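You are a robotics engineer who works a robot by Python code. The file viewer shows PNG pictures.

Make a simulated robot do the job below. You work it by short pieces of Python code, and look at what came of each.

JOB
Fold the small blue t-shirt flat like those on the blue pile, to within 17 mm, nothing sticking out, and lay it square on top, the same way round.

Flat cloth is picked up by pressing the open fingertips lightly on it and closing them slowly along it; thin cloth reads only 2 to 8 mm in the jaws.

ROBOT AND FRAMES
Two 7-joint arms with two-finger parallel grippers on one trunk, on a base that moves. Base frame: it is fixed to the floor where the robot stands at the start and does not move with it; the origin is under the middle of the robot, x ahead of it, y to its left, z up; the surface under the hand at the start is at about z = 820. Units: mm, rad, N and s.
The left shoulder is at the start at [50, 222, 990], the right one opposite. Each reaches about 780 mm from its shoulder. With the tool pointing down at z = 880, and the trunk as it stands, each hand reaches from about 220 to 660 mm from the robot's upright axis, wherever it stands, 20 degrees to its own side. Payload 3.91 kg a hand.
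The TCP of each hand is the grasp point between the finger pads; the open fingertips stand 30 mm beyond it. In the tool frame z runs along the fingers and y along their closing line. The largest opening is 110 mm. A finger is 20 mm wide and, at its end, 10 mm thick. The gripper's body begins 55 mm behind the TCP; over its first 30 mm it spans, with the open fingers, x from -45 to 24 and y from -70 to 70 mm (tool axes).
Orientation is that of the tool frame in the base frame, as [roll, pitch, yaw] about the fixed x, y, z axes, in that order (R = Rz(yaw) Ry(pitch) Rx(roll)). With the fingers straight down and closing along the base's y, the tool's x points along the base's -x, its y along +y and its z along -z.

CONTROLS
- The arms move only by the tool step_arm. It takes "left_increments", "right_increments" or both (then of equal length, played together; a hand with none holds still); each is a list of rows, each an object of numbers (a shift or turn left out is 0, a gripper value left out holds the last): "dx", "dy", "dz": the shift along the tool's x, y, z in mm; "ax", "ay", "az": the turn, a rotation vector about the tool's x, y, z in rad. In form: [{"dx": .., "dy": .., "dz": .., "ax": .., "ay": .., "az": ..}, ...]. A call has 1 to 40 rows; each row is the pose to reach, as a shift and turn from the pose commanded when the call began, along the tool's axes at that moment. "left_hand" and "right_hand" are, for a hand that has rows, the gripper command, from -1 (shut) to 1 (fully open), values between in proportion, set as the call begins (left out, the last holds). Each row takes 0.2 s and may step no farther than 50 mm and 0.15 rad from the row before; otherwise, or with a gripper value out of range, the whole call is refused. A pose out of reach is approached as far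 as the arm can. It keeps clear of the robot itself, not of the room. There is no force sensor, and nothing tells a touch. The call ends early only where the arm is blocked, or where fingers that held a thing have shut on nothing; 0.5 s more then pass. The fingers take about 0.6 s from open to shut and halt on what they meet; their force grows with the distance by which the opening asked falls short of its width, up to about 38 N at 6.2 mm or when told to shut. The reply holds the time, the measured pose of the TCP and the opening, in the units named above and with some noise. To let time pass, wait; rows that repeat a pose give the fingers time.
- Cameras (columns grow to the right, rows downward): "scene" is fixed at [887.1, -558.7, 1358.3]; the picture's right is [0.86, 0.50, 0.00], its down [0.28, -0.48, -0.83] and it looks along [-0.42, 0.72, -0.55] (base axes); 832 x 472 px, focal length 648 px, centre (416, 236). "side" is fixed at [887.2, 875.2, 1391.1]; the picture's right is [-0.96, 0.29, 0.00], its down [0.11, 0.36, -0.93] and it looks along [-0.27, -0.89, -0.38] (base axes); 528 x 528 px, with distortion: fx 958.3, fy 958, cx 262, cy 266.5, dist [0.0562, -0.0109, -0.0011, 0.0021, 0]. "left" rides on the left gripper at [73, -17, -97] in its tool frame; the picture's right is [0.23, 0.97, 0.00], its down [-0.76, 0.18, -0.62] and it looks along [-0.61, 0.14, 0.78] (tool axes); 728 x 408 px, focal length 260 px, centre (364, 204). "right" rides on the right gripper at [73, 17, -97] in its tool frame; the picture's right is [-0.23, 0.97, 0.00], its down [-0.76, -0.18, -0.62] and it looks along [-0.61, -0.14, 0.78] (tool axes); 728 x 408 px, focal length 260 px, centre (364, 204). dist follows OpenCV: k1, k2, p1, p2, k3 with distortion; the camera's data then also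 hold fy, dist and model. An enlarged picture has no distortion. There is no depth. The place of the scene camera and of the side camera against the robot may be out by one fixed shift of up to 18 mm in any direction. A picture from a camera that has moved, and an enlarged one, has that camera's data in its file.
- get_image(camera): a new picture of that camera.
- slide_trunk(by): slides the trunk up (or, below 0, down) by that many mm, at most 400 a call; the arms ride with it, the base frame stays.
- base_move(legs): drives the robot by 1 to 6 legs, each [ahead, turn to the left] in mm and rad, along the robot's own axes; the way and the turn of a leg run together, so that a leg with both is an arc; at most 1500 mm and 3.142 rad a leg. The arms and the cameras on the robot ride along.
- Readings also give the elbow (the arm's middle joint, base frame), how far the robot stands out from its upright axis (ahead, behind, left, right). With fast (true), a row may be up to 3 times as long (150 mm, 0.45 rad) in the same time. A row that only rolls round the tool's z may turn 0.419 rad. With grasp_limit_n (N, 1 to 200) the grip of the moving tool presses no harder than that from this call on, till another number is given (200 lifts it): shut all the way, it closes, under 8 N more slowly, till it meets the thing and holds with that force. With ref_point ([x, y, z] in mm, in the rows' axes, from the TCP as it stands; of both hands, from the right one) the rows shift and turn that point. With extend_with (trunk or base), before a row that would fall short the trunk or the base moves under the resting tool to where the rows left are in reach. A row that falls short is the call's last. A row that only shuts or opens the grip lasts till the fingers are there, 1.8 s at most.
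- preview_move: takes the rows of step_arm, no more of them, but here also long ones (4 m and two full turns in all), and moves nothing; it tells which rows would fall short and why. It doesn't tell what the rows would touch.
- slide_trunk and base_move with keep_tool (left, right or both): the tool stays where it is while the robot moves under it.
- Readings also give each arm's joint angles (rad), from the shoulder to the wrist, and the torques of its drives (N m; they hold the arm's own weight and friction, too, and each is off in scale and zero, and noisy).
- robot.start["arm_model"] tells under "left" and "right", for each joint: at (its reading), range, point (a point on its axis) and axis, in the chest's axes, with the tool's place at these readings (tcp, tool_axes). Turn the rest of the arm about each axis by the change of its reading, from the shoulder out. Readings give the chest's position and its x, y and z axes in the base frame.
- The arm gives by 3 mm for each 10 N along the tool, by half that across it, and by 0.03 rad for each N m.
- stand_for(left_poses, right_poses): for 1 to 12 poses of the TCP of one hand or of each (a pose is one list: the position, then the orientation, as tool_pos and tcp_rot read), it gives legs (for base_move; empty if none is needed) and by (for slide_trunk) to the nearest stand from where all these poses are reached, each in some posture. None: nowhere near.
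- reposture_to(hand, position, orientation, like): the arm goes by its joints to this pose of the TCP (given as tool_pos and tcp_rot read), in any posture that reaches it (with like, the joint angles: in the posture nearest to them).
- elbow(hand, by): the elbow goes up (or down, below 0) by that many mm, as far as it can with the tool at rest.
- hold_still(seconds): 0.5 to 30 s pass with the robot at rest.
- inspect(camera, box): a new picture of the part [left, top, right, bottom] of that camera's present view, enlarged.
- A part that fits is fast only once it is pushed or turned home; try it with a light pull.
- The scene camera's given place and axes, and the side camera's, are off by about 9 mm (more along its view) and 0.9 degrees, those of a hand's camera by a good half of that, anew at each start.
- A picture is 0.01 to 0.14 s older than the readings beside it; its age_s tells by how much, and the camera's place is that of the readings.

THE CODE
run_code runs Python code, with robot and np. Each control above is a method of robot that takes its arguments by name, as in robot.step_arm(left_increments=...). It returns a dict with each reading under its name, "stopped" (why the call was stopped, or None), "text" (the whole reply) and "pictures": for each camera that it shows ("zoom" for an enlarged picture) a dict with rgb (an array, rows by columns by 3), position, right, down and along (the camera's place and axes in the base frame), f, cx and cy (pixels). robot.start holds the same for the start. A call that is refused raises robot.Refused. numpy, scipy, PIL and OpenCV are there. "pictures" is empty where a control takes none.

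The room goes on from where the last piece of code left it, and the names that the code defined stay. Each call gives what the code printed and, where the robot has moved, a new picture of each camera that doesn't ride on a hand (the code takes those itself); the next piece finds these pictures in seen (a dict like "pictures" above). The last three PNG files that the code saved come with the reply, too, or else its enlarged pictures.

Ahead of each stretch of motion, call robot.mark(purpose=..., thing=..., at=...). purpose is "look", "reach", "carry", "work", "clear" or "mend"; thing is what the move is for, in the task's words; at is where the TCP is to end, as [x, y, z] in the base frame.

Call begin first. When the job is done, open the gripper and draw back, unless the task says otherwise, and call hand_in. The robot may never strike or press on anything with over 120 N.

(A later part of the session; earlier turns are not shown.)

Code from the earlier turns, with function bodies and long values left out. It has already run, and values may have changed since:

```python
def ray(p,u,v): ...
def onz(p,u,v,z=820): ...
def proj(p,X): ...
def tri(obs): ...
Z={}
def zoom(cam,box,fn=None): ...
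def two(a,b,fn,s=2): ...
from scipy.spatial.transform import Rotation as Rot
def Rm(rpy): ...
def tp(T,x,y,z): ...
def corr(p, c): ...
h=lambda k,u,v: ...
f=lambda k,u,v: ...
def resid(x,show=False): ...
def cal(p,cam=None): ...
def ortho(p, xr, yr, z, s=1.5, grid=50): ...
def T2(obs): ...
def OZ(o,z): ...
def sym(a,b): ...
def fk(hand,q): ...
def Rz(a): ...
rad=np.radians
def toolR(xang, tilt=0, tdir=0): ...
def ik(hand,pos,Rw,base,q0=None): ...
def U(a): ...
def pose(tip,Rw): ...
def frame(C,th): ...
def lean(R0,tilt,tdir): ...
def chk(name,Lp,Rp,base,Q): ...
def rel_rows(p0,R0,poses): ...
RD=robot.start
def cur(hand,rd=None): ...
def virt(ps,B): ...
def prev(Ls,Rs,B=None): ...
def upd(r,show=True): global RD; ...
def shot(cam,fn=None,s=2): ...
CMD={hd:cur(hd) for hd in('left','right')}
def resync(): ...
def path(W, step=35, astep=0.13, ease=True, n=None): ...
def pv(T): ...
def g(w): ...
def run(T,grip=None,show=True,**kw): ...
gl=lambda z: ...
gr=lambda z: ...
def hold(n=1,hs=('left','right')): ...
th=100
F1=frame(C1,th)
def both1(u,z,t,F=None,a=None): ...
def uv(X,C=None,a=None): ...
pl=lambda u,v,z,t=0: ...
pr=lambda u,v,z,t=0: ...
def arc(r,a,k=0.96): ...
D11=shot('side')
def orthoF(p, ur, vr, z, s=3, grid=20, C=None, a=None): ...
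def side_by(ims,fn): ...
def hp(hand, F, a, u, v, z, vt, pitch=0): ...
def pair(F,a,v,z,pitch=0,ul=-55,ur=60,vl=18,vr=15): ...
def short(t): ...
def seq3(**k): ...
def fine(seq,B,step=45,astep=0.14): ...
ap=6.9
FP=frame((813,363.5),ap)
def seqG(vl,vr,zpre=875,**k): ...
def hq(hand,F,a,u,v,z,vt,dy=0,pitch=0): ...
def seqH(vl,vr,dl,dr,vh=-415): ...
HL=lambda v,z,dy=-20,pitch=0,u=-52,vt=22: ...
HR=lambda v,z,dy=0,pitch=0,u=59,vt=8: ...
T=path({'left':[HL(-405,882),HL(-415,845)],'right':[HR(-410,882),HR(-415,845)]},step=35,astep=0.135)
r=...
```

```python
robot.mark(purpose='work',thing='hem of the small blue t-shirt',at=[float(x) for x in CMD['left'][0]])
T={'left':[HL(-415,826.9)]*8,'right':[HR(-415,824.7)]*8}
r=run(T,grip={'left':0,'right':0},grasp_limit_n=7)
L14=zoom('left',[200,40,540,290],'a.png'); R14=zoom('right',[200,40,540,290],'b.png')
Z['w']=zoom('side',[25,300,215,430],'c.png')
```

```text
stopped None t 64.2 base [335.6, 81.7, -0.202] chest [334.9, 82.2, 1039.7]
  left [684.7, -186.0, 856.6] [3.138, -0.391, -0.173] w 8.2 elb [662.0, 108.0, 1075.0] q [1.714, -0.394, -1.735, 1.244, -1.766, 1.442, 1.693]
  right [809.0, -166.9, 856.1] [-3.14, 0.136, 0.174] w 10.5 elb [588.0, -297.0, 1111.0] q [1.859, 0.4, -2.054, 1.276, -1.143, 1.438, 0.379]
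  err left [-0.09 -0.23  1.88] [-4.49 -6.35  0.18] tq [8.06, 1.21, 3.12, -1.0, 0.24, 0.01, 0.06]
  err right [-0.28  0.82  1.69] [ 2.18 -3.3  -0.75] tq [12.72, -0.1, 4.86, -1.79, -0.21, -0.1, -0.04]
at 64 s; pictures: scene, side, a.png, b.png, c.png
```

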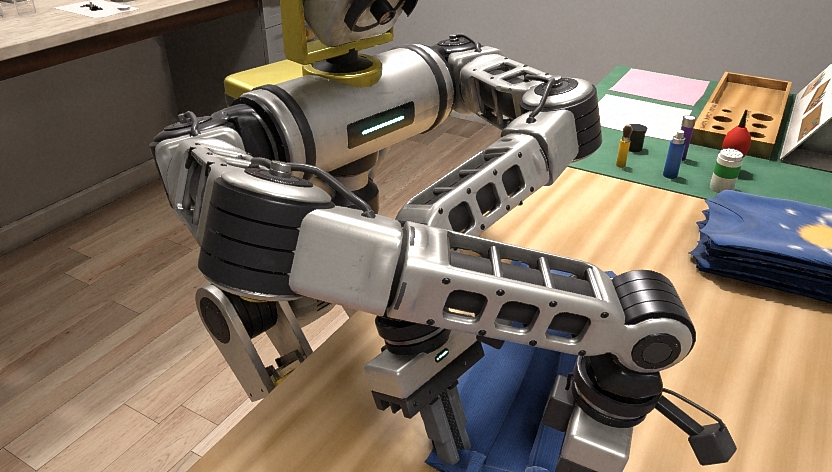

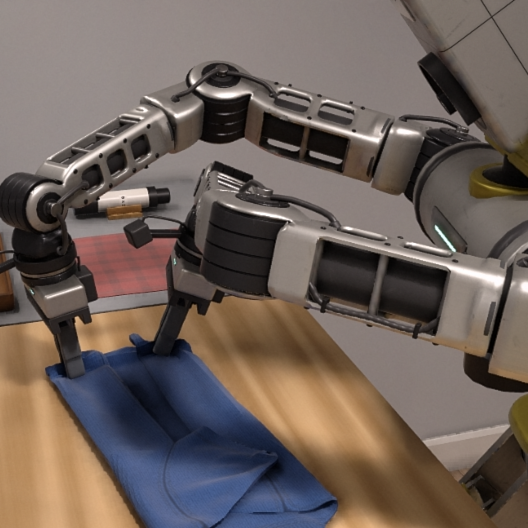

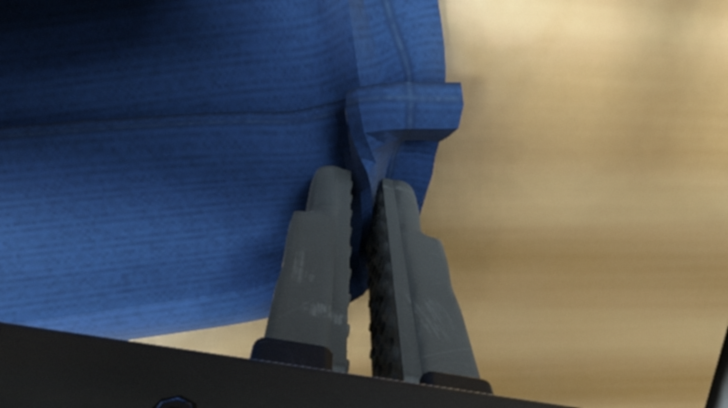

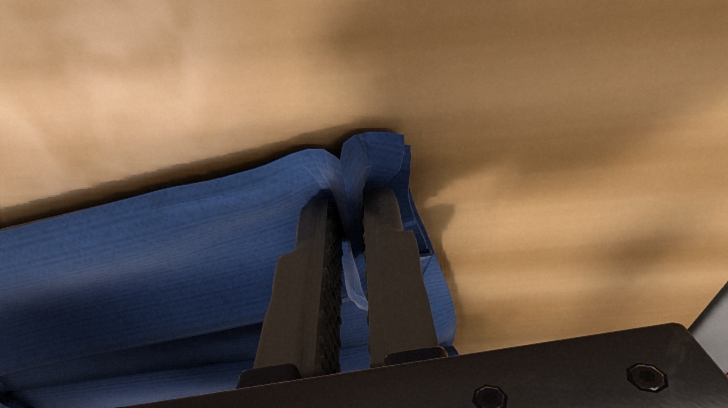

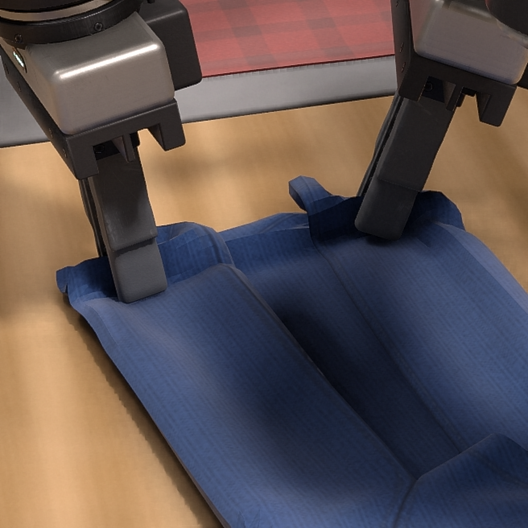

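```python
D14=shot('side'); S14=shot('scene')
side_by([orthoF(D11,(-120,125),(-480,25),828,2),orthoF(D14,(-120,125),(-480,25),828,2)],'a.png')
def seqF(vend,dlE,drE,vlE,vrE,pitch):
    out=[]; vc=(-410+vend)/2; rr=(vend+410)/2
    for a in (12,35,62,90,118,145,165):
        s=a/180; k=1-0.07*np.sin(rad(a))
        v=vc-k*rr*np.cos(rad(a))-5*(1-s); z=827+k*rr*np.sin(rad(a))+12*s*s
        ss=np.clip((s-0.1)/0.8,0,1)
        out.append((HL(v,z,-20+(dlE+20)*ss,-pitch*ss,vt=22+(vlE-22)*ss),HR(v,z,drE*ss,-pitch*ss,vt=8+(vrE-8)*ss)))
    out.append((HL(vend,853,dlE,-pitch,vt=vlE),HR(vend,853,drE,-pitch,vt=vrE)))
    return out
for dlE,drE,vlE,vrE,pt in ((15,0,18,8,0),(20,0,22,8,0),(15,-15,16,14,0),(10,0,12,8,0),(15,0,14,4,0),(15,0,14,8,10),(15,0,14,8,-8)):
    s=seqF(-92,dlE,drE,vlE,vrE,pt); T=path({'left':[x[0] for x in s],'right':[x[1] for x in s]},step=25)
    print(dlE,drE,vlE,vrE,pt,len(T['left']),short(pv(T)))
```

```text
15 0 18 8 0 20 every row is in reach
20 0 22 8 0 20 every row is in reach
15 -15 16 14 0 20 every row is in reach
10 0 12 8 0 20 every row is in reach
15 0 14 4 0 20 every row is in reach
15 0 14 8 10 21 left : row 21 (row 21: joint 4 at its end ; short by 8.0 mm and 0.0 rad | right : row 20, 21 (row 20: joint 2 at its end ; short by 13.0 mm and 0.0 rad
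15 0 14 8 -8 20 every row is in reach
at 64 s; pictures: scene, side, a.png
```

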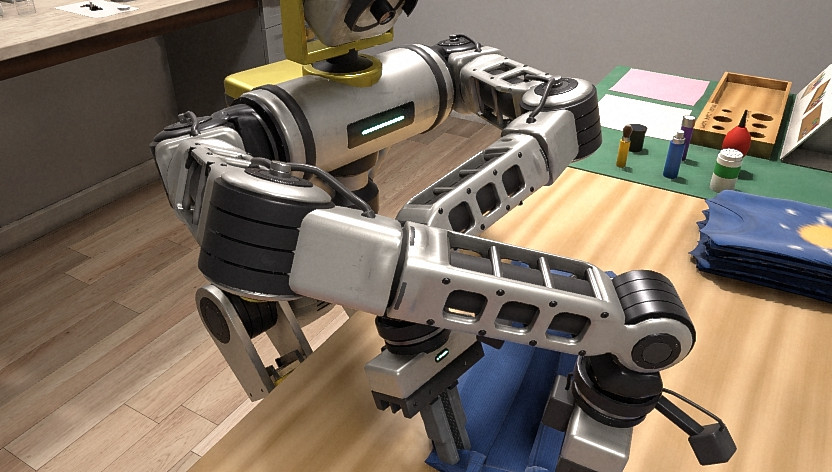

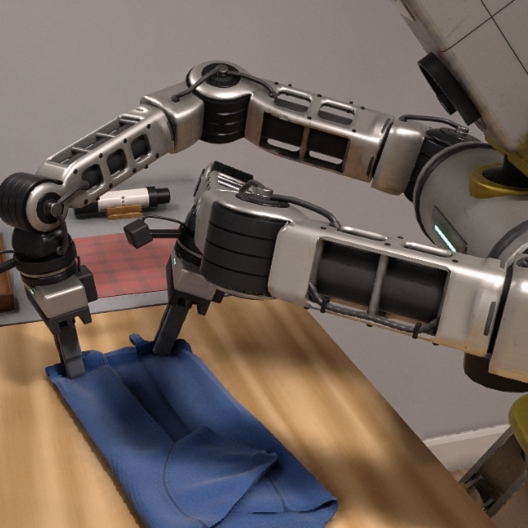

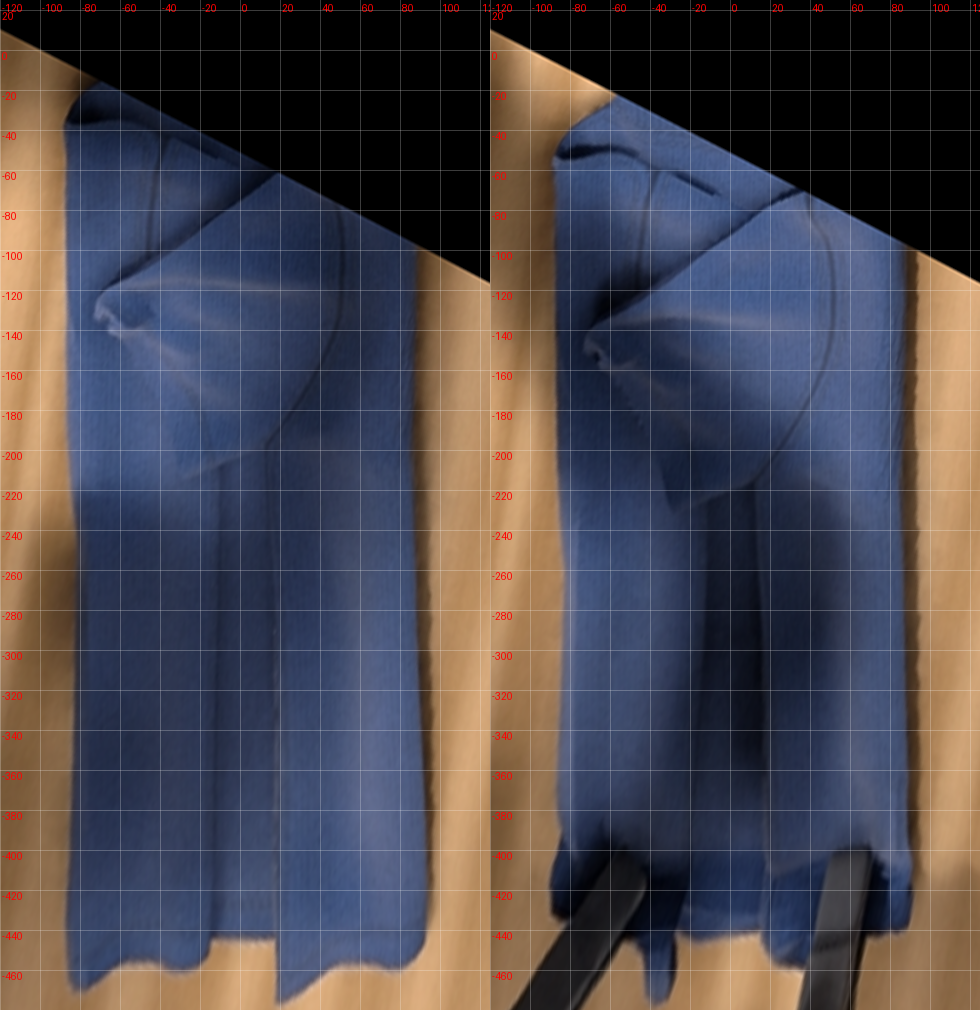

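```python
HL=lambda v,z,dy=-20,pitch=0,u=-51,vt=22:hq('left',F1,th,u,v,z,vt,dy,pitch)
s=seqF(-103,10,0,16,8,0); T=path({'left':[x[0] for x in s],'right':[x[1] for x in s]},step=24)
print(len(T['left']),pv(T))
if 'every row' in pv(T):
    robot.mark(purpose='work',thing='hem of the small blue t-shirt',at=[float(x) for x in T['left'][-1][0]])
    r=run(T,grip={'left':0,'right':0},grasp_limit_n=28)
    L15=shot('left','a.png',1); R15=shot('right','b.png',1); S15=shot('scene'); D15=shot('side')
    side_by([orthoF(p,(-120,125),(-320,25),835,2.4) for p in (S15,D15,R15)],'c.png')
```

```text
21 every row is in reach
stopped None t 68.8 base [335.6, 81.7, -0.202] chest [335.4, 82.0, 1040.6]
  left [635.1, 117.4, 881.8] [-3.138, -0.277, 0.344] w 5.5 elb [711.0, 356.0, 1108.0] q [1.827, 0.48, -1.684, 2.402, -1.587, 1.625, 2.447]
  right [754.8, 139.6, 882.3] [3.142, 0.14, 0.175] w 6.2 elb [622.0, -91.0, 1124.0] q [1.901, -0.311, -1.939, 1.044, -0.946, 1.442, 0.845]
  err left [ 0.21  0.52 -0.04] [ 2.48  3.29 -4.08] tq [8.09, 0.0, 3.43, -1.24, 0.2, 0.11, 0.08]
  err right [-0.3   0.06 -0.41] [0.33 0.44 0.41] tq [12.05, 2.92, 5.0, -2.8, -0.12, -0.05, -0.09]
at 69 s; pictures: scene, side, a.png, b.png, c.png
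```

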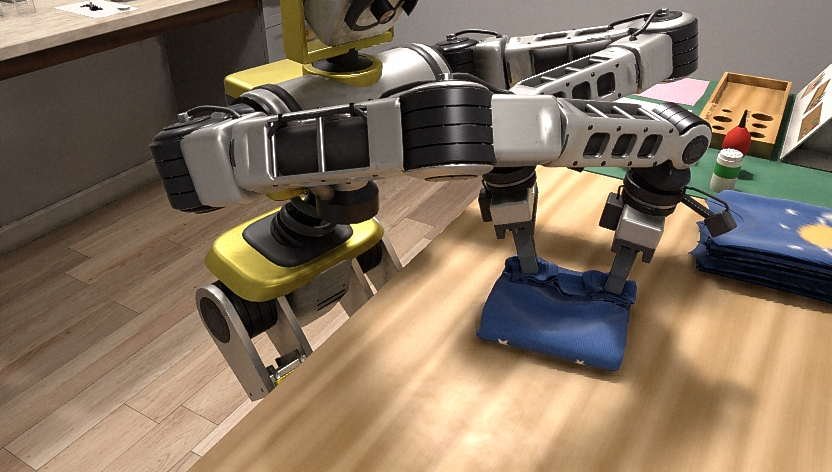

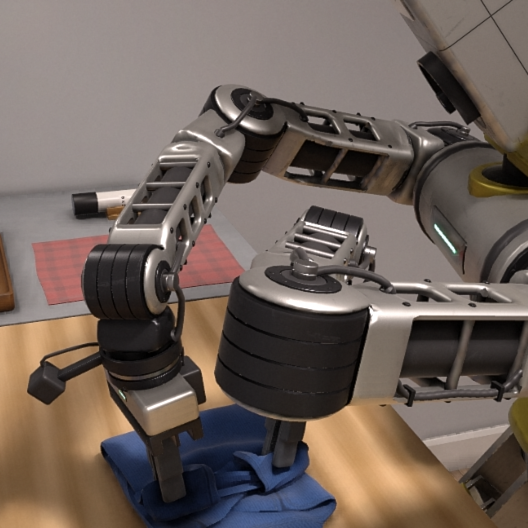

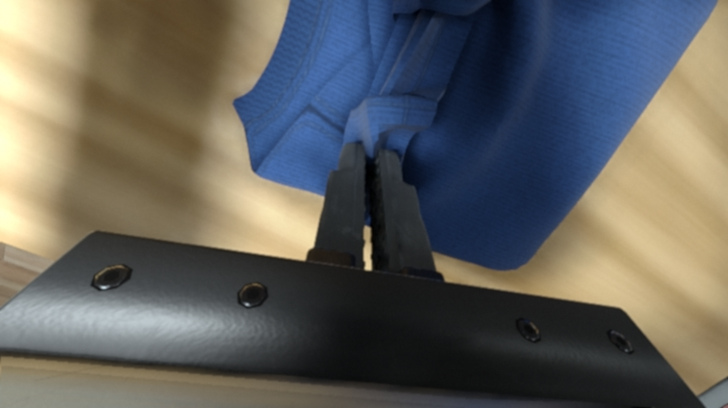

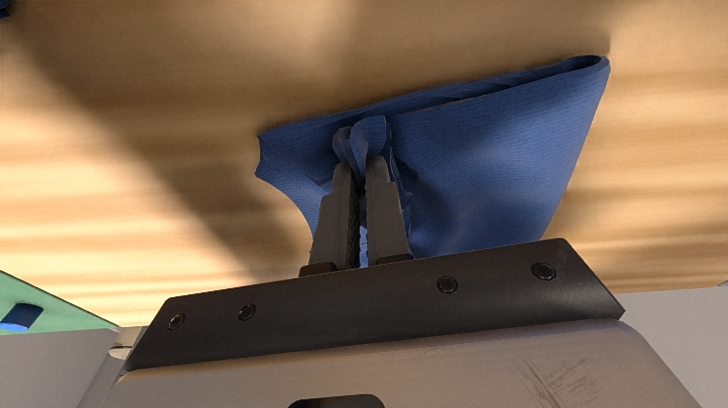

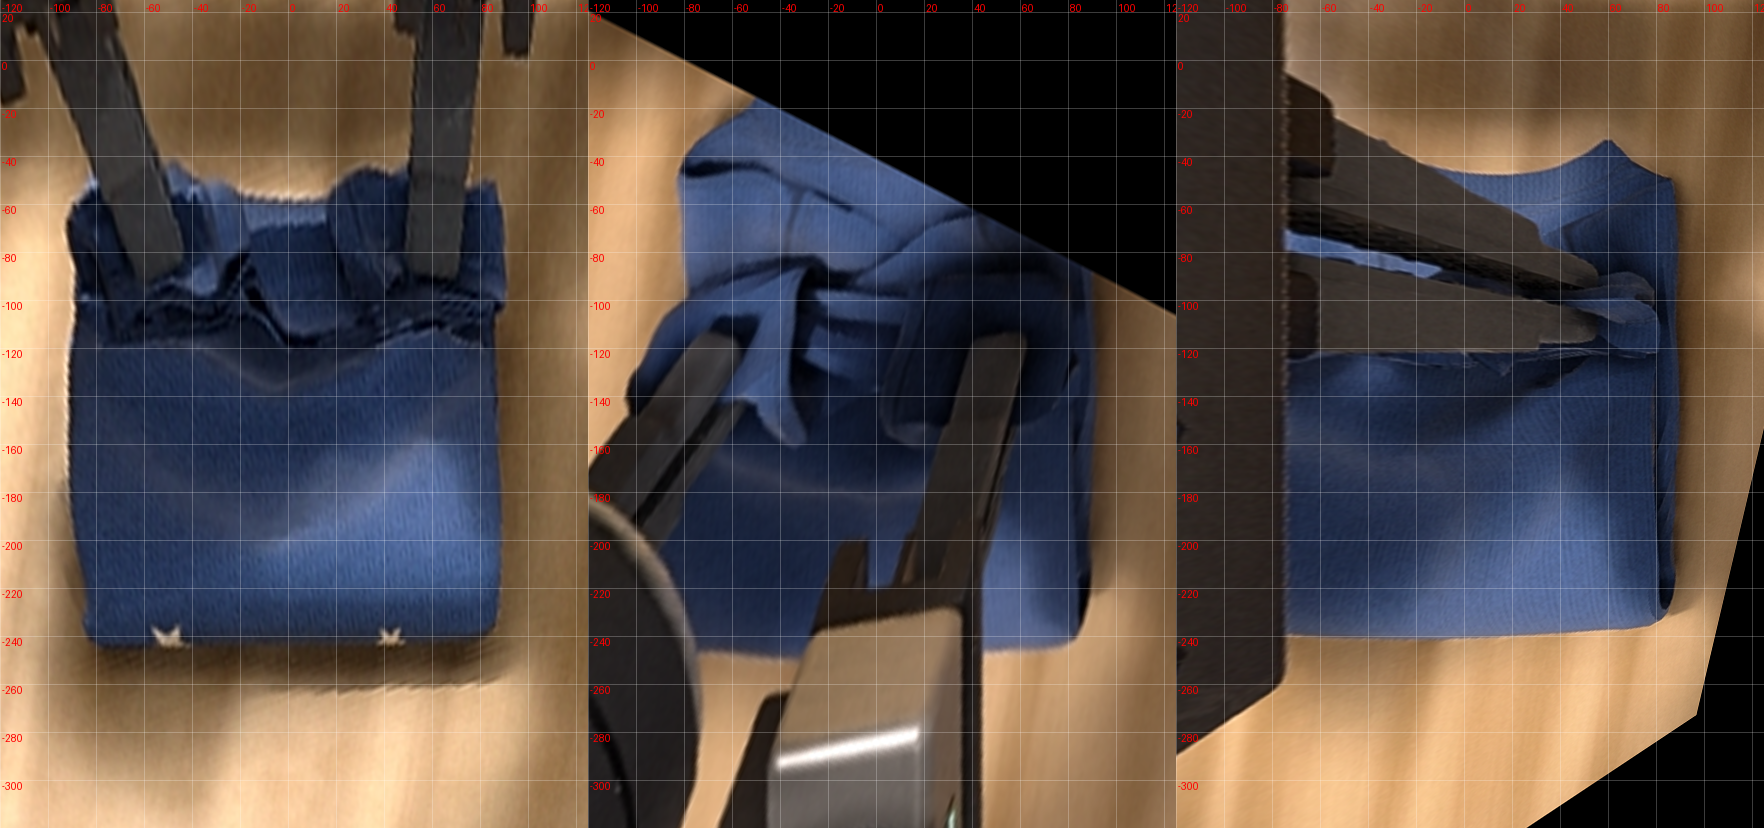

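```python
Z['f1']=zoom('scene',[465,245,650,380],'a.png')
Z['f2']=zoom('side',[95,390,345,528],'b.png')
Z['f3']=zoom('right',[240,40,630,250],'c.png')
for k,(o,z) in {'peakB':((R15,257,175),822),'shB':((R15,258,135),826),'fold R':((R15,609,63),833),'fold mid':((R15,570,180),835),'peakA':((L15,233,103),822),'shA':((L15,254,174),828),'fold L':((L15,526,263),833),'fold mid2':((L15,640,110),835),'upper left edge':((L15,430,251),842),'lower left edge':((L15,310,191),828)}.items():
    X=OZ(o,z); print(k,X,uv(X))
```

```text
peakB [729.57 213.51 822.  ] [ 50.9 -25.7]
shB [763.47 200.   826.  ] [ 81.9 -44.9]
fold R [794.29  12.4  833.  ] [  79.7 -235. ]
fold mid [717.37  -7.23 835.  ] [   0.5 -241. ]
peakA [627.83 197.61 822.  ] [-52.1 -23.7]
shA [598.13 170.3  828.  ] [-86.1 -45.4]
fold L [638.67 -19.9  833.  ] [ -79.2 -239.8]
fold mid2 [747.07   2.11 835.  ] [  31.4 -236.9]
upper left edge [614.57  52.72 842.  ] [ -90.3 -164.1]
lower left edge [605.79 136.7  828.  ] [-84.4 -79.9]
at 69 s; pictures: a.png, b.png, c.png
```

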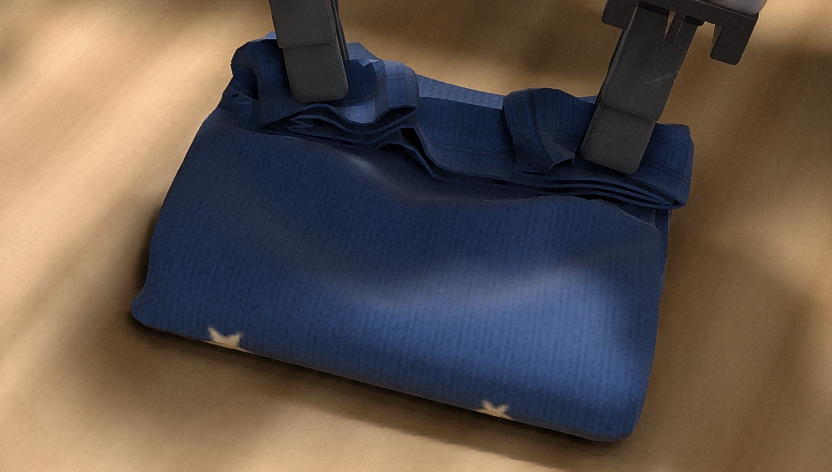

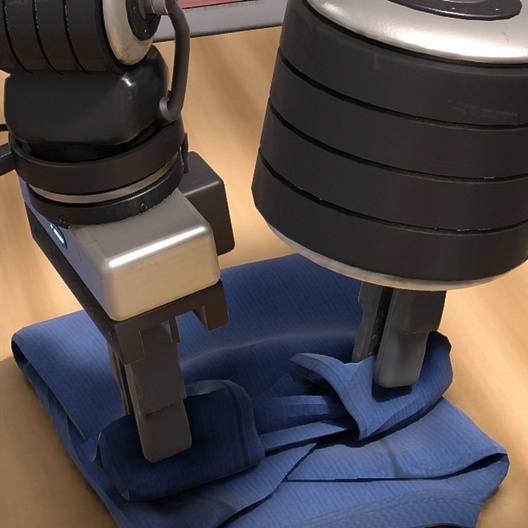

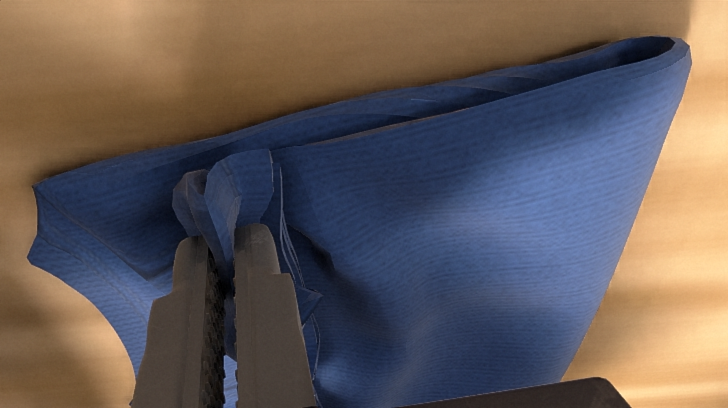

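```python
HL2=lambda v,z,pitch=0,dy=8:hq('left',F1,th,-47,v,z,16,dy,pitch)
HR2=lambda v,z,pitch=0,dy=0:hq('right',F1,th,63,v,z,8,dy,pitch)
robot.mark(purpose='work',thing='hem of the small blue t-shirt',at=[float(x) for x in HL2(-103,853)[0]])
r=run({'left':[HL2(-103,853)],'right':[HR2(-103,853)]},show=False)
T={'left':[HL2(-102,854,2),HL2(-99,857,6),HL2(-96,860,10)],'right':[HR2(-102,854,2),HR2(-99,857,6),HR2(-96,860,10)]}
print(pv(T))
r=run(T,grip={'left':70,'right':70},grasp_limit_n=200)
Z['f1']=zoom('scene',[465,225,650,380],'a.png')
Z['f2']=zoom('side',[95,390,345,528],'b.png')
Z['f3']=zoom('right',[220,40,630,270],'c.png')
```

```text
every row is in reach
stopped None t 70.7 base [335.6, 81.7, -0.202] chest [335.4, 81.9, 1040.6]
  left [638.5, 119.3, 888.0] [-2.96, -0.3, 0.264] w 69.8 elb [714.0, 330.0, 1116.0] q [1.85, 0.391, -1.698, 2.3, -1.473, 1.724, 2.367]
  right [758.7, 142.5, 889.3] [-2.965, 0.14, 0.201] w 69.8 elb [628.0, -119.0, 1118.0] q [1.864, -0.215, -1.874, 1.093, -0.916, 1.36, 0.796]
  err left [ 0.11 -0.53 -0.2 ] [ 0.84 -0.68  1.76] tq [9.36, -0.34, 3.48, -1.51, 0.08, 0.22, 0.13]
  err right [-0.02  0.46  0.04] [-0.13  2.53  2.01] tq [12.44, 2.19, 5.4, -2.49, 0.26, -0.02, -0.1]
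at 71 s; pictures: scene, side, a.png, b.png, c.png
```

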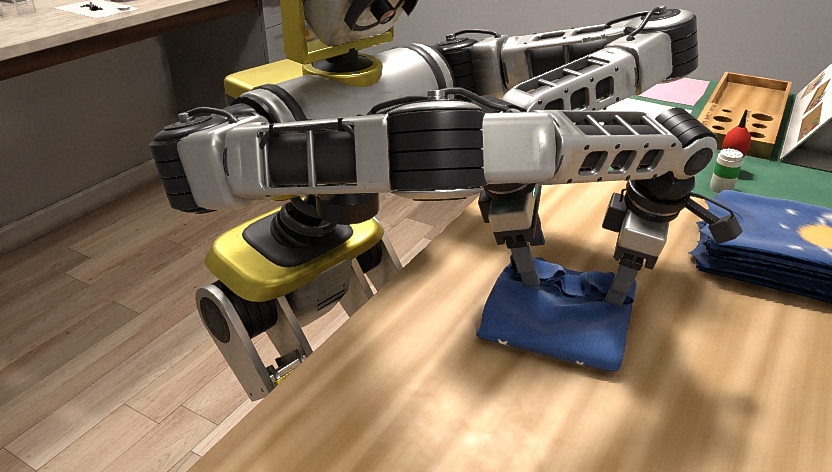

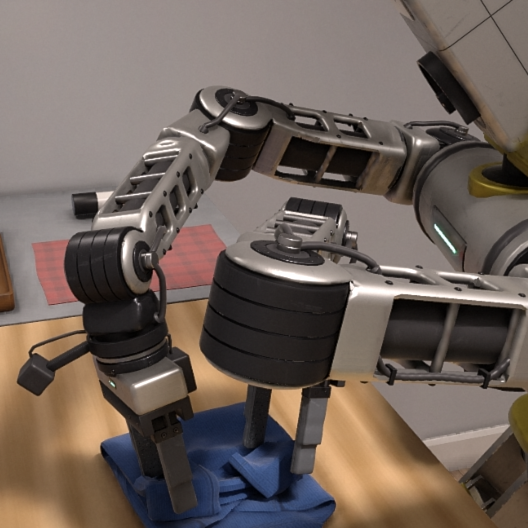

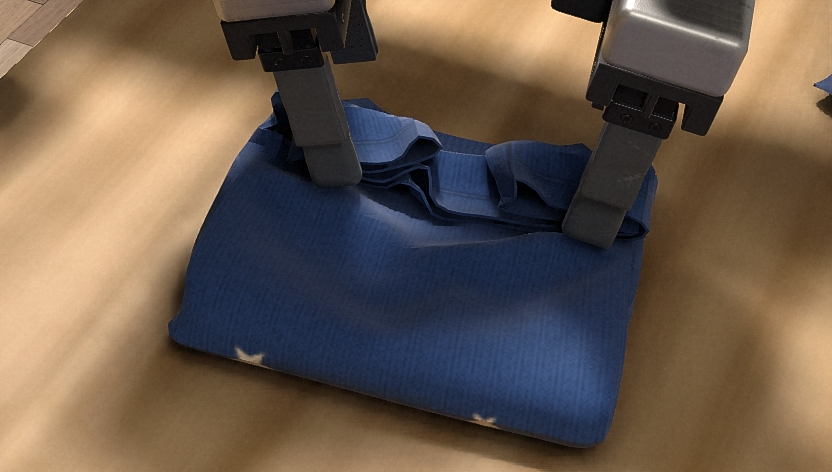

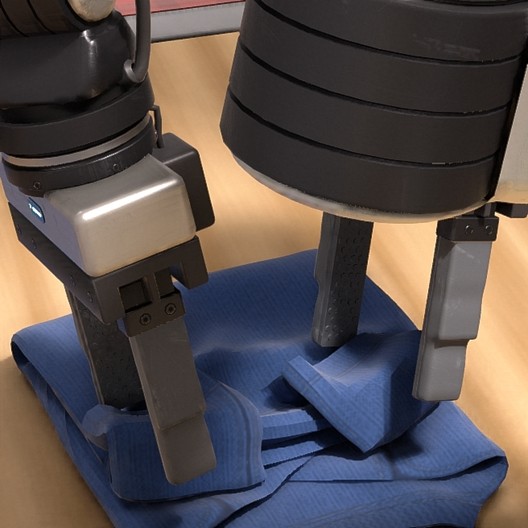

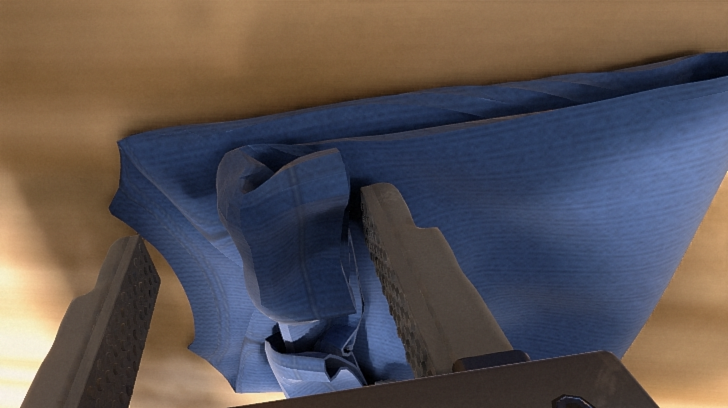

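```python
Z['g1']=zoom('scene',[560,260,650,320],'a.png')
Z['g2']=zoom('scene',[490,245,580,305],'b.png')
Z['g3']=zoom('left',[230,40,520,260],'c.png')
for k,o in {'tail R outer corner':[f('f1',648,232),f('f3',340,150)],'tail R inner corner':[f('f1',503,205),f('f3',355,312)],'tail L inner':[f('f1',441,147),f('f2',284,370)]}.items():
    X,e=T2(o); print(k,X,uv(X),e)
for hd in CMD:
    p,Rw=cur(hd); 
    for sy in(-1,1):
        X=p+Rw@np.array([0,sy*35,30]); print(hd,sy,uv(X),X[2])
```

```text
tail R outer corner [783.04 120.86 855.91] [  87.4 -126.2] [array([-0.5, -0.6]), array([ 0.3, -1.1])]
tail R inner corner [723.06 108.56 858.41] [  26.2 -127.9] [array([ -3.9, -10.1]), array([  5.4, -11.2])]
tail L inner [691.54 119.82 864.81] [  -2.8 -111.4] [array([-1.1, -0.8]), array([-1.1,  0.6])]
left -1 [-51.9 -62.4] 865.8497114495426
left 1 [ -42.  -130.6] 853.772597133194
right -1 [ 62.9 -61.1] 866.1440253591632
right 1 [  63. -130.] 853.9670054460007
at 71 s; pictures: a.png, b.png, c.png
```

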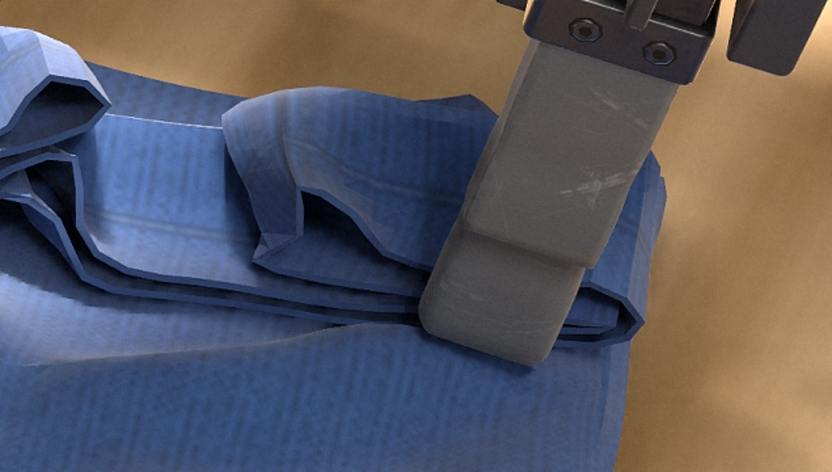

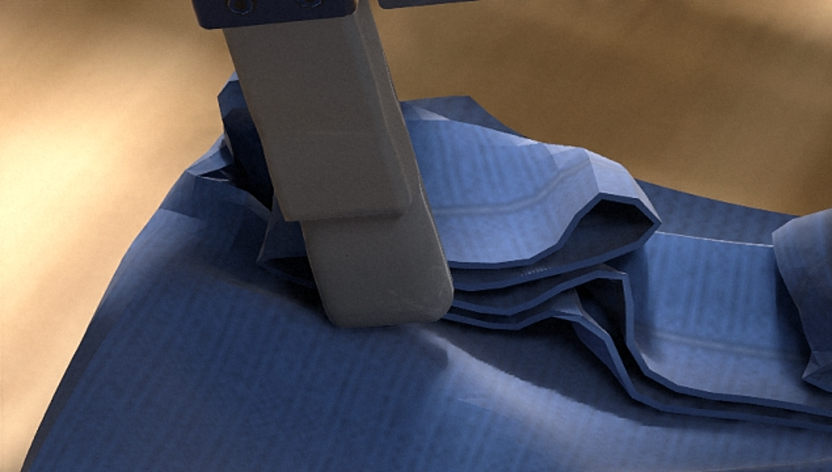

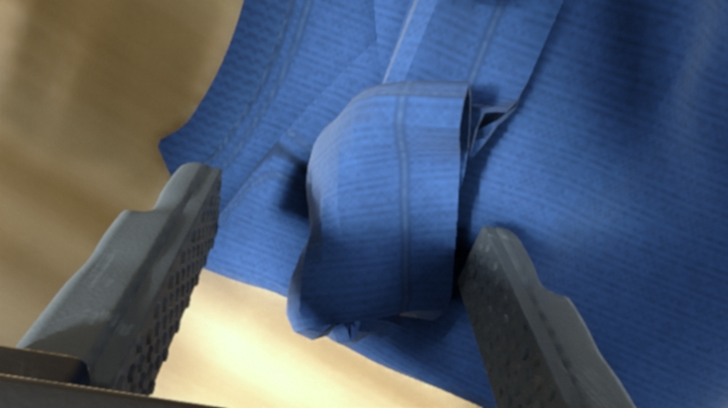

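```python
def sw(H,vt,zt,p): return H(vt+35*np.cos(rad(p)),zt+35*np.sin(rad(p)),p)
ks=[(-125,851,11),(-100,850.5,15),(-72,849.5,20),(-48,849,24),(-32,858,26)]
Ta=path({'left':[sw(HL2,v,z+1,p) for v,z,p in ks],'right':[sw(HR2,v,z,p) for v,z,p in ks]},step=10,ease=False)
sv=dict(CMD)
for hd in Ta: CMD[hd]=Ta[hd][-1]
Tb=path({'left':[sw(HL2,-35,885,24),sw(HL2,-70,925,15)],'right':[sw(HR2,-35,885,24),sw(HR2,-70,925,15)]},step=24,ease=False)
CMD.update(sv)
T={hd:Ta[hd]+Tb[hd] for hd in Ta}
print(len(T['left']),pv(T))
if 'every row' in pv(T):
    robot.mark(purpose='work',thing='hem of the small blue t-shirt',at=[float(x) for x in Ta['left'][-1][0]])
    r=run(T)
    Z['f1']=zoom('scene',[465,225,650,380],'a.png')
    Z['f2']=zoom('side',[95,390,345,528],'b.png')
    Z['f3']=zoom('right',[220,20,630,270],'c.png')
```

```text
14 every row is in reach
stopped None t 74.2 base [335.6, 81.7, -0.202] chest [335.4, 82.0, 1040.7]
  left [627.8, 176.3, 961.7] [-2.864, -0.309, 0.23] w 69.8 elb [663.0, 384.0, 1199.0] q [2.225, 0.546, -1.742, 2.377, -1.143, 1.716, 2.189]
  right [748.4, 198.5, 963.0] [-2.876, 0.136, 0.213] w 69.8 elb [616.0, -80.0, 1136.0] q [1.939, -0.342, -1.737, 0.897, -0.838, 1.473, 0.805]
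  err left [-0.62 -0.03  0.08] [ 5.88 -2.1  -3.6 ] tq [7.95, -0.31, 2.9, -2.88, 0.17, 0.37, 0.12]
  err right [-0.37  0.05  0.25] [1.05 1.41 1.93] tq [11.46, 3.89, 5.22, -2.34, 0.28, -0.21, -0.01]
at 74 s; pictures: scene, side, a.png, b.png, c.png
```

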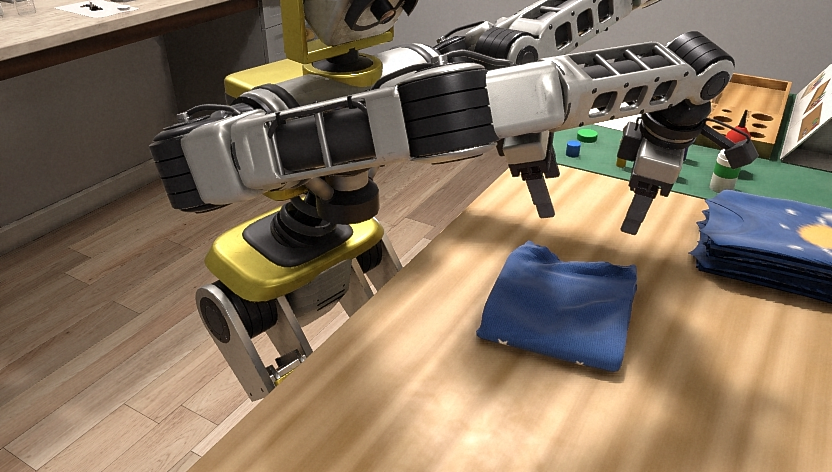

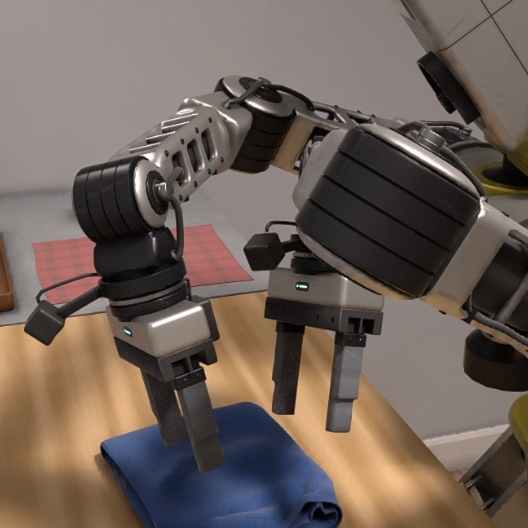

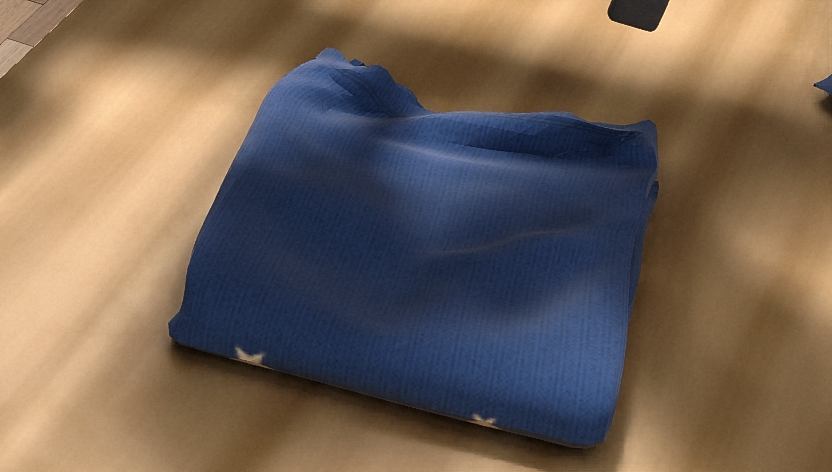

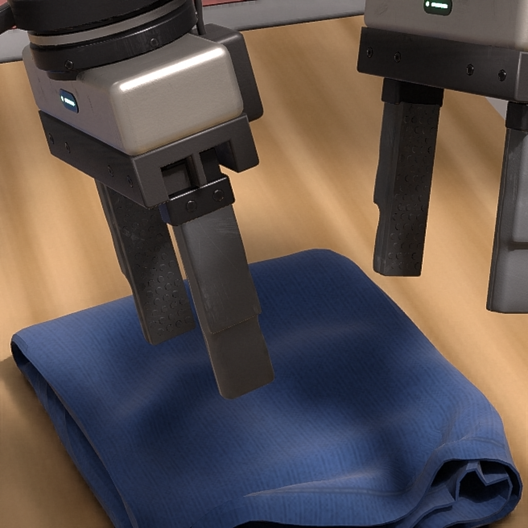

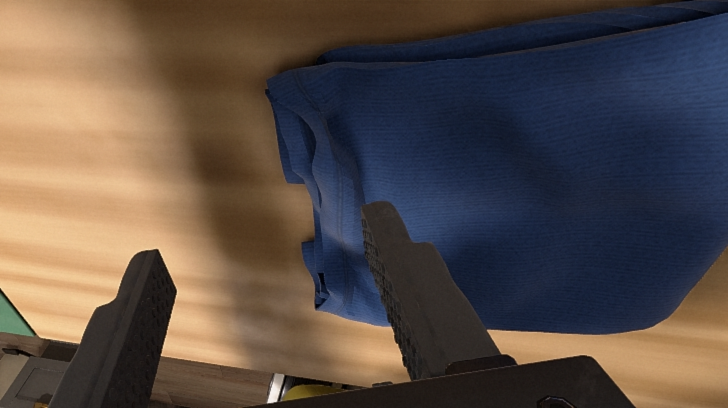

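```python
L16=shot('left'); R16=shot('right'); S16=shot('scene')
Z['f4']=zoom('left',[230,0,620,250],'a.png')
Z['f5']=zoom('side',[250,460,350,528],'b.png')
side_by([orthoF(p,(-120,125),(-270,25),842,2.6) for p in (Z['f1'],Z['f3'],Z['f4'])],'c.png')
X,e=T2([f('f1',650,122),f('f3',267,82)]); print(X,uv(X),e)
X,e=T2([f('f1',330,48),f('f3',317,308)]); print(X,uv(X),e)
```

```text
[759.11 222.14 841.55] [ 81.5 -22.4] [array([2.2, 1.9]), array([-0.4,  3.1])]
[611.   191.68 848.51] [-69.7 -26.6] [array([-0. , -0.1]), array([ 0. , -0.1])]
at 74 s; pictures: a.png, b.png, c.png
```

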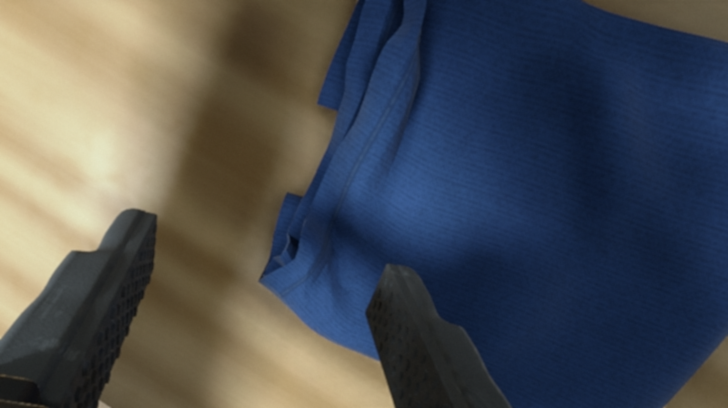

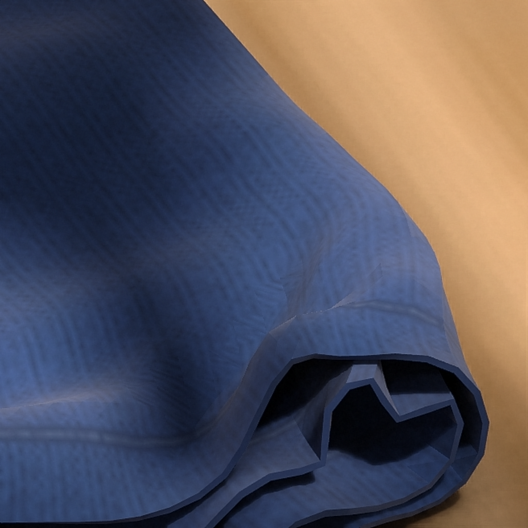

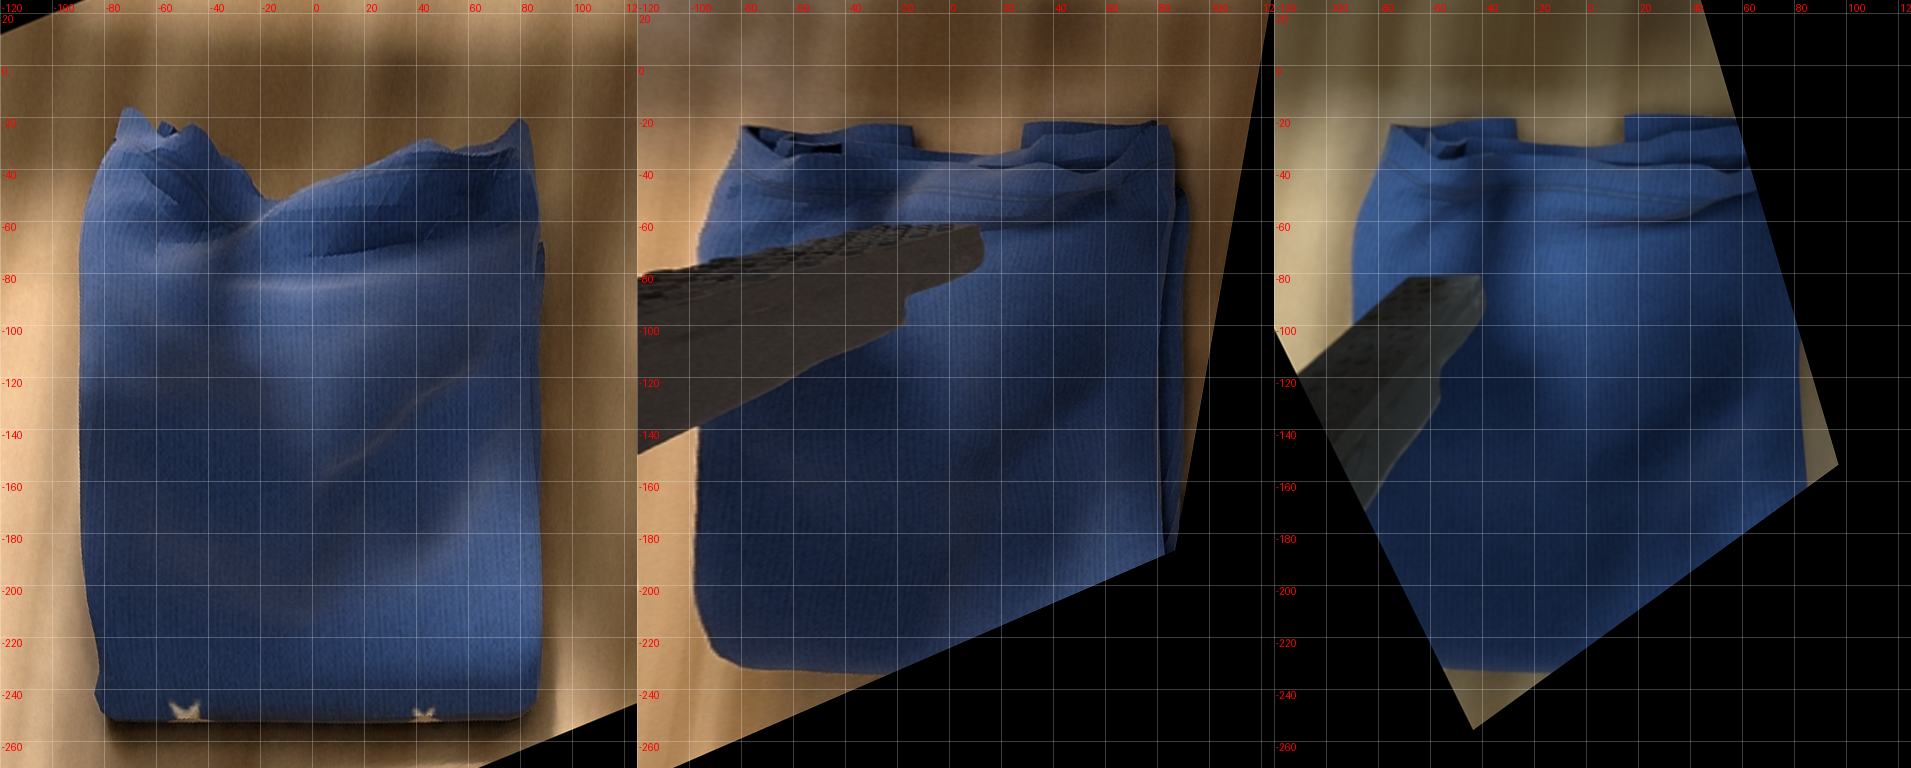

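```python
print('wheel hub',[OZ(h('body',740,722),z) for z in (70,90,110)],'top',OZ(h('body',755,628),180))
def plist(ps): return [[float(x) for x in np.r_[p,Rot.from_matrix(Rw).as_euler('xyz')]] for p,Rw in ps]
def endof(legs):
    x,y,hh=RD['robot x, y, heading']
    for s,t in legs:
        if abs(t)<1e-6: x+=s*np.cos(hh); y+=s*np.sin(hh)
        else: x+=s/t*(np.sin(hh+t)-np.sin(hh)); y+=-s/t*(np.cos(hh+t)-np.cos(hh))
        hh+=t
    return np.round([x,y,np.degrees(hh)],1)
k=dict(vl=14,vr=14,ul=-55,ur=55)
for name,s in {'land+lay':[pair(FP,ap,232,1020,55,**k),pair(FP,ap,100,905,30,**k)],'land vertical':[pair(FP,ap,232,1020,20,**k)],'stroke vertical':[pair(FP,ap,110,905,0,**k),pair(FP,ap,10,905,0,**k)],'far vertical':[pair(FP,ap,232,1020,0,**k)]}.items():
    r=robot.stand_for(left_poses=plist([x[0] for x in s]),right_poses=plist([x[1] for x in s]))
    print(name,r['text'].replace('\n',' '),endof(r['legs']) if r.get('legs') is not None else None)
for x in (1000,1050,1100,1200):
    r=robot.stand_for(left_poses=plist([pose([x,300,900],toolR(0))]),right_poses=plist([pose([x,-140,900],toolR(0))]))
    print(x,r['text'].replace('\n',' '),endof(r['legs']) if r.get('legs') is not None else None)
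```

```text
wheel hub [array([-157.87,  195.06,   70.  ]), array([-141.72,  183.1 ,   90.  ]), array([-125.56,  171.14,  110.  ])] top [-130.71  206.15  180.  ]
land+lay legs: None by: None None
land vertical legs: None by: None None
stroke vertical legs: None by: None None
far vertical legs: None by: None None
1000 legs: None by: None None
1050 legs: None by: None None
1100 legs: None by: None None
1200 legs: None by: None None
at 74 s; pictures: scene, side
```

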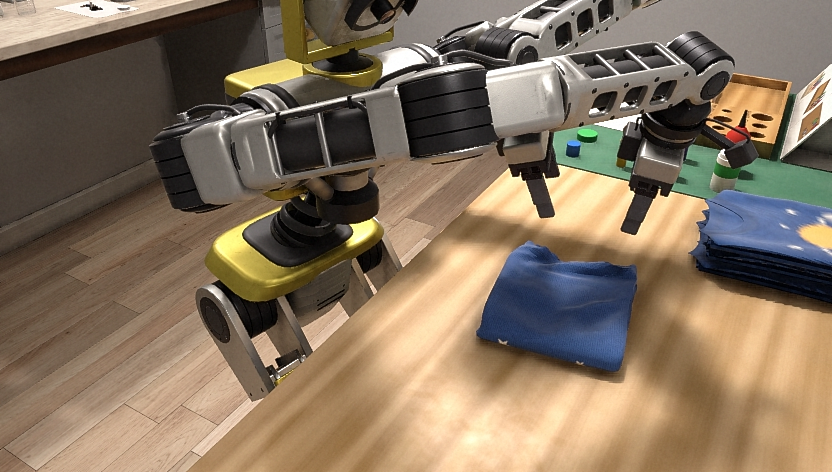

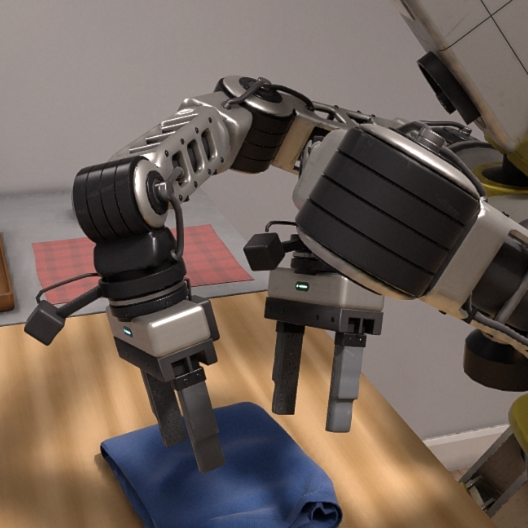

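```python
def sf(name,Ls=None,Rs=None):
    a={}
    if Ls: a['left_poses']=plist(Ls)
    if Rs: a['right_poses']=plist(Rs)
    r=robot.stand_for(**a)
    print(name,r['text'].replace('\n',' '),endof(r['legs']) if r.get('legs') is not None else None)
for x in (900,930,950,970):
    sf(f'sym {x}',[pose([x,300,850],toolR(0))],[pose([x,-140,850],toolR(0))])
for x in (900,940):
  for y in (160,220,280):
    sf(f'sym {x} {y}',[pose([x,y+220,850],toolR(0))],[pose([x,y-220,850],toolR(0))])
for p in (60,70,80):
    s=[pair(FP,ap,225,1010,p,**k)]
    sf(f'land {p}',[s[0][0]],[s[0][1]]); sf('   L',[s[0][0]]); sf('   R',None,[s[0][1]])
s=[pair(FP,ap,100,905,40,**k)]; sf('lay',[s[0][0]],[s[0][1]])
```

```text
sym 900 legs: [[0.0, 0.262]] by: 100.0 [335.6  81.7   3.4]
sym 930 legs: None by: None None
sym 950 legs: None by: None None
sym 970 legs: None by: None None
sym 900 160 legs: [[0.0, 0.262]] by: 0.0 [335.6  81.7   3.4]
sym 900 220 legs: [[0.0, -1.571], [-75.0, 0.0], [0.0, 1.833]] by: -100.0 [350.7 155.2   3.4]
sym 900 280 legs: [[0.0, -1.571], [-75.0, 0.0], [0.0, 1.833]] by: -100.0 [350.7 155.2   3.4]
sym 940 160 legs: None by: None None
sym 940 220 legs: None by: None None
sym 940 280 legs: None by: None None
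land 60 legs: [[0.0, -1.571], [-75.0, 0.0], [0.0, 2.094]] by: -100.0 [350.7 155.2  18.4]
   L legs: [] by: 0.0 [335.6  81.7 -11.6]
   R legs: [[0.0, 1.047]] by: -100.0 [335.6  81.7  48.4]
land 70 legs: [[0.0, -1.571], [-75.0, 0.0], [0.0, 2.094]] by: -100.0 [350.7 155.2  18.4]
   L legs: [] by: 0.0 [335.6  81.7 -11.6]
   R legs: [[0.0, 1.047]] by: -100.0 [335.6  81.7  48.4]
land 80 legs: [[0.0, -1.571], [-75.0, 0.0], [0.0, 2.094]] by: -100.0 [350.7 155.2  18.4]
   L legs: [] by: 0.0 [335.6  81.7 -11.6]
   R legs: [[0.0, 1.047]] by: -100.0 [335.6  81.7  48.4]
lay legs: [[0.0, -1.571], [-75.0, 0.0], [0.0, 1.833]] by: -100.0 [350.7 155.2   3.4]
at 74 s; pictures: scene, side
```

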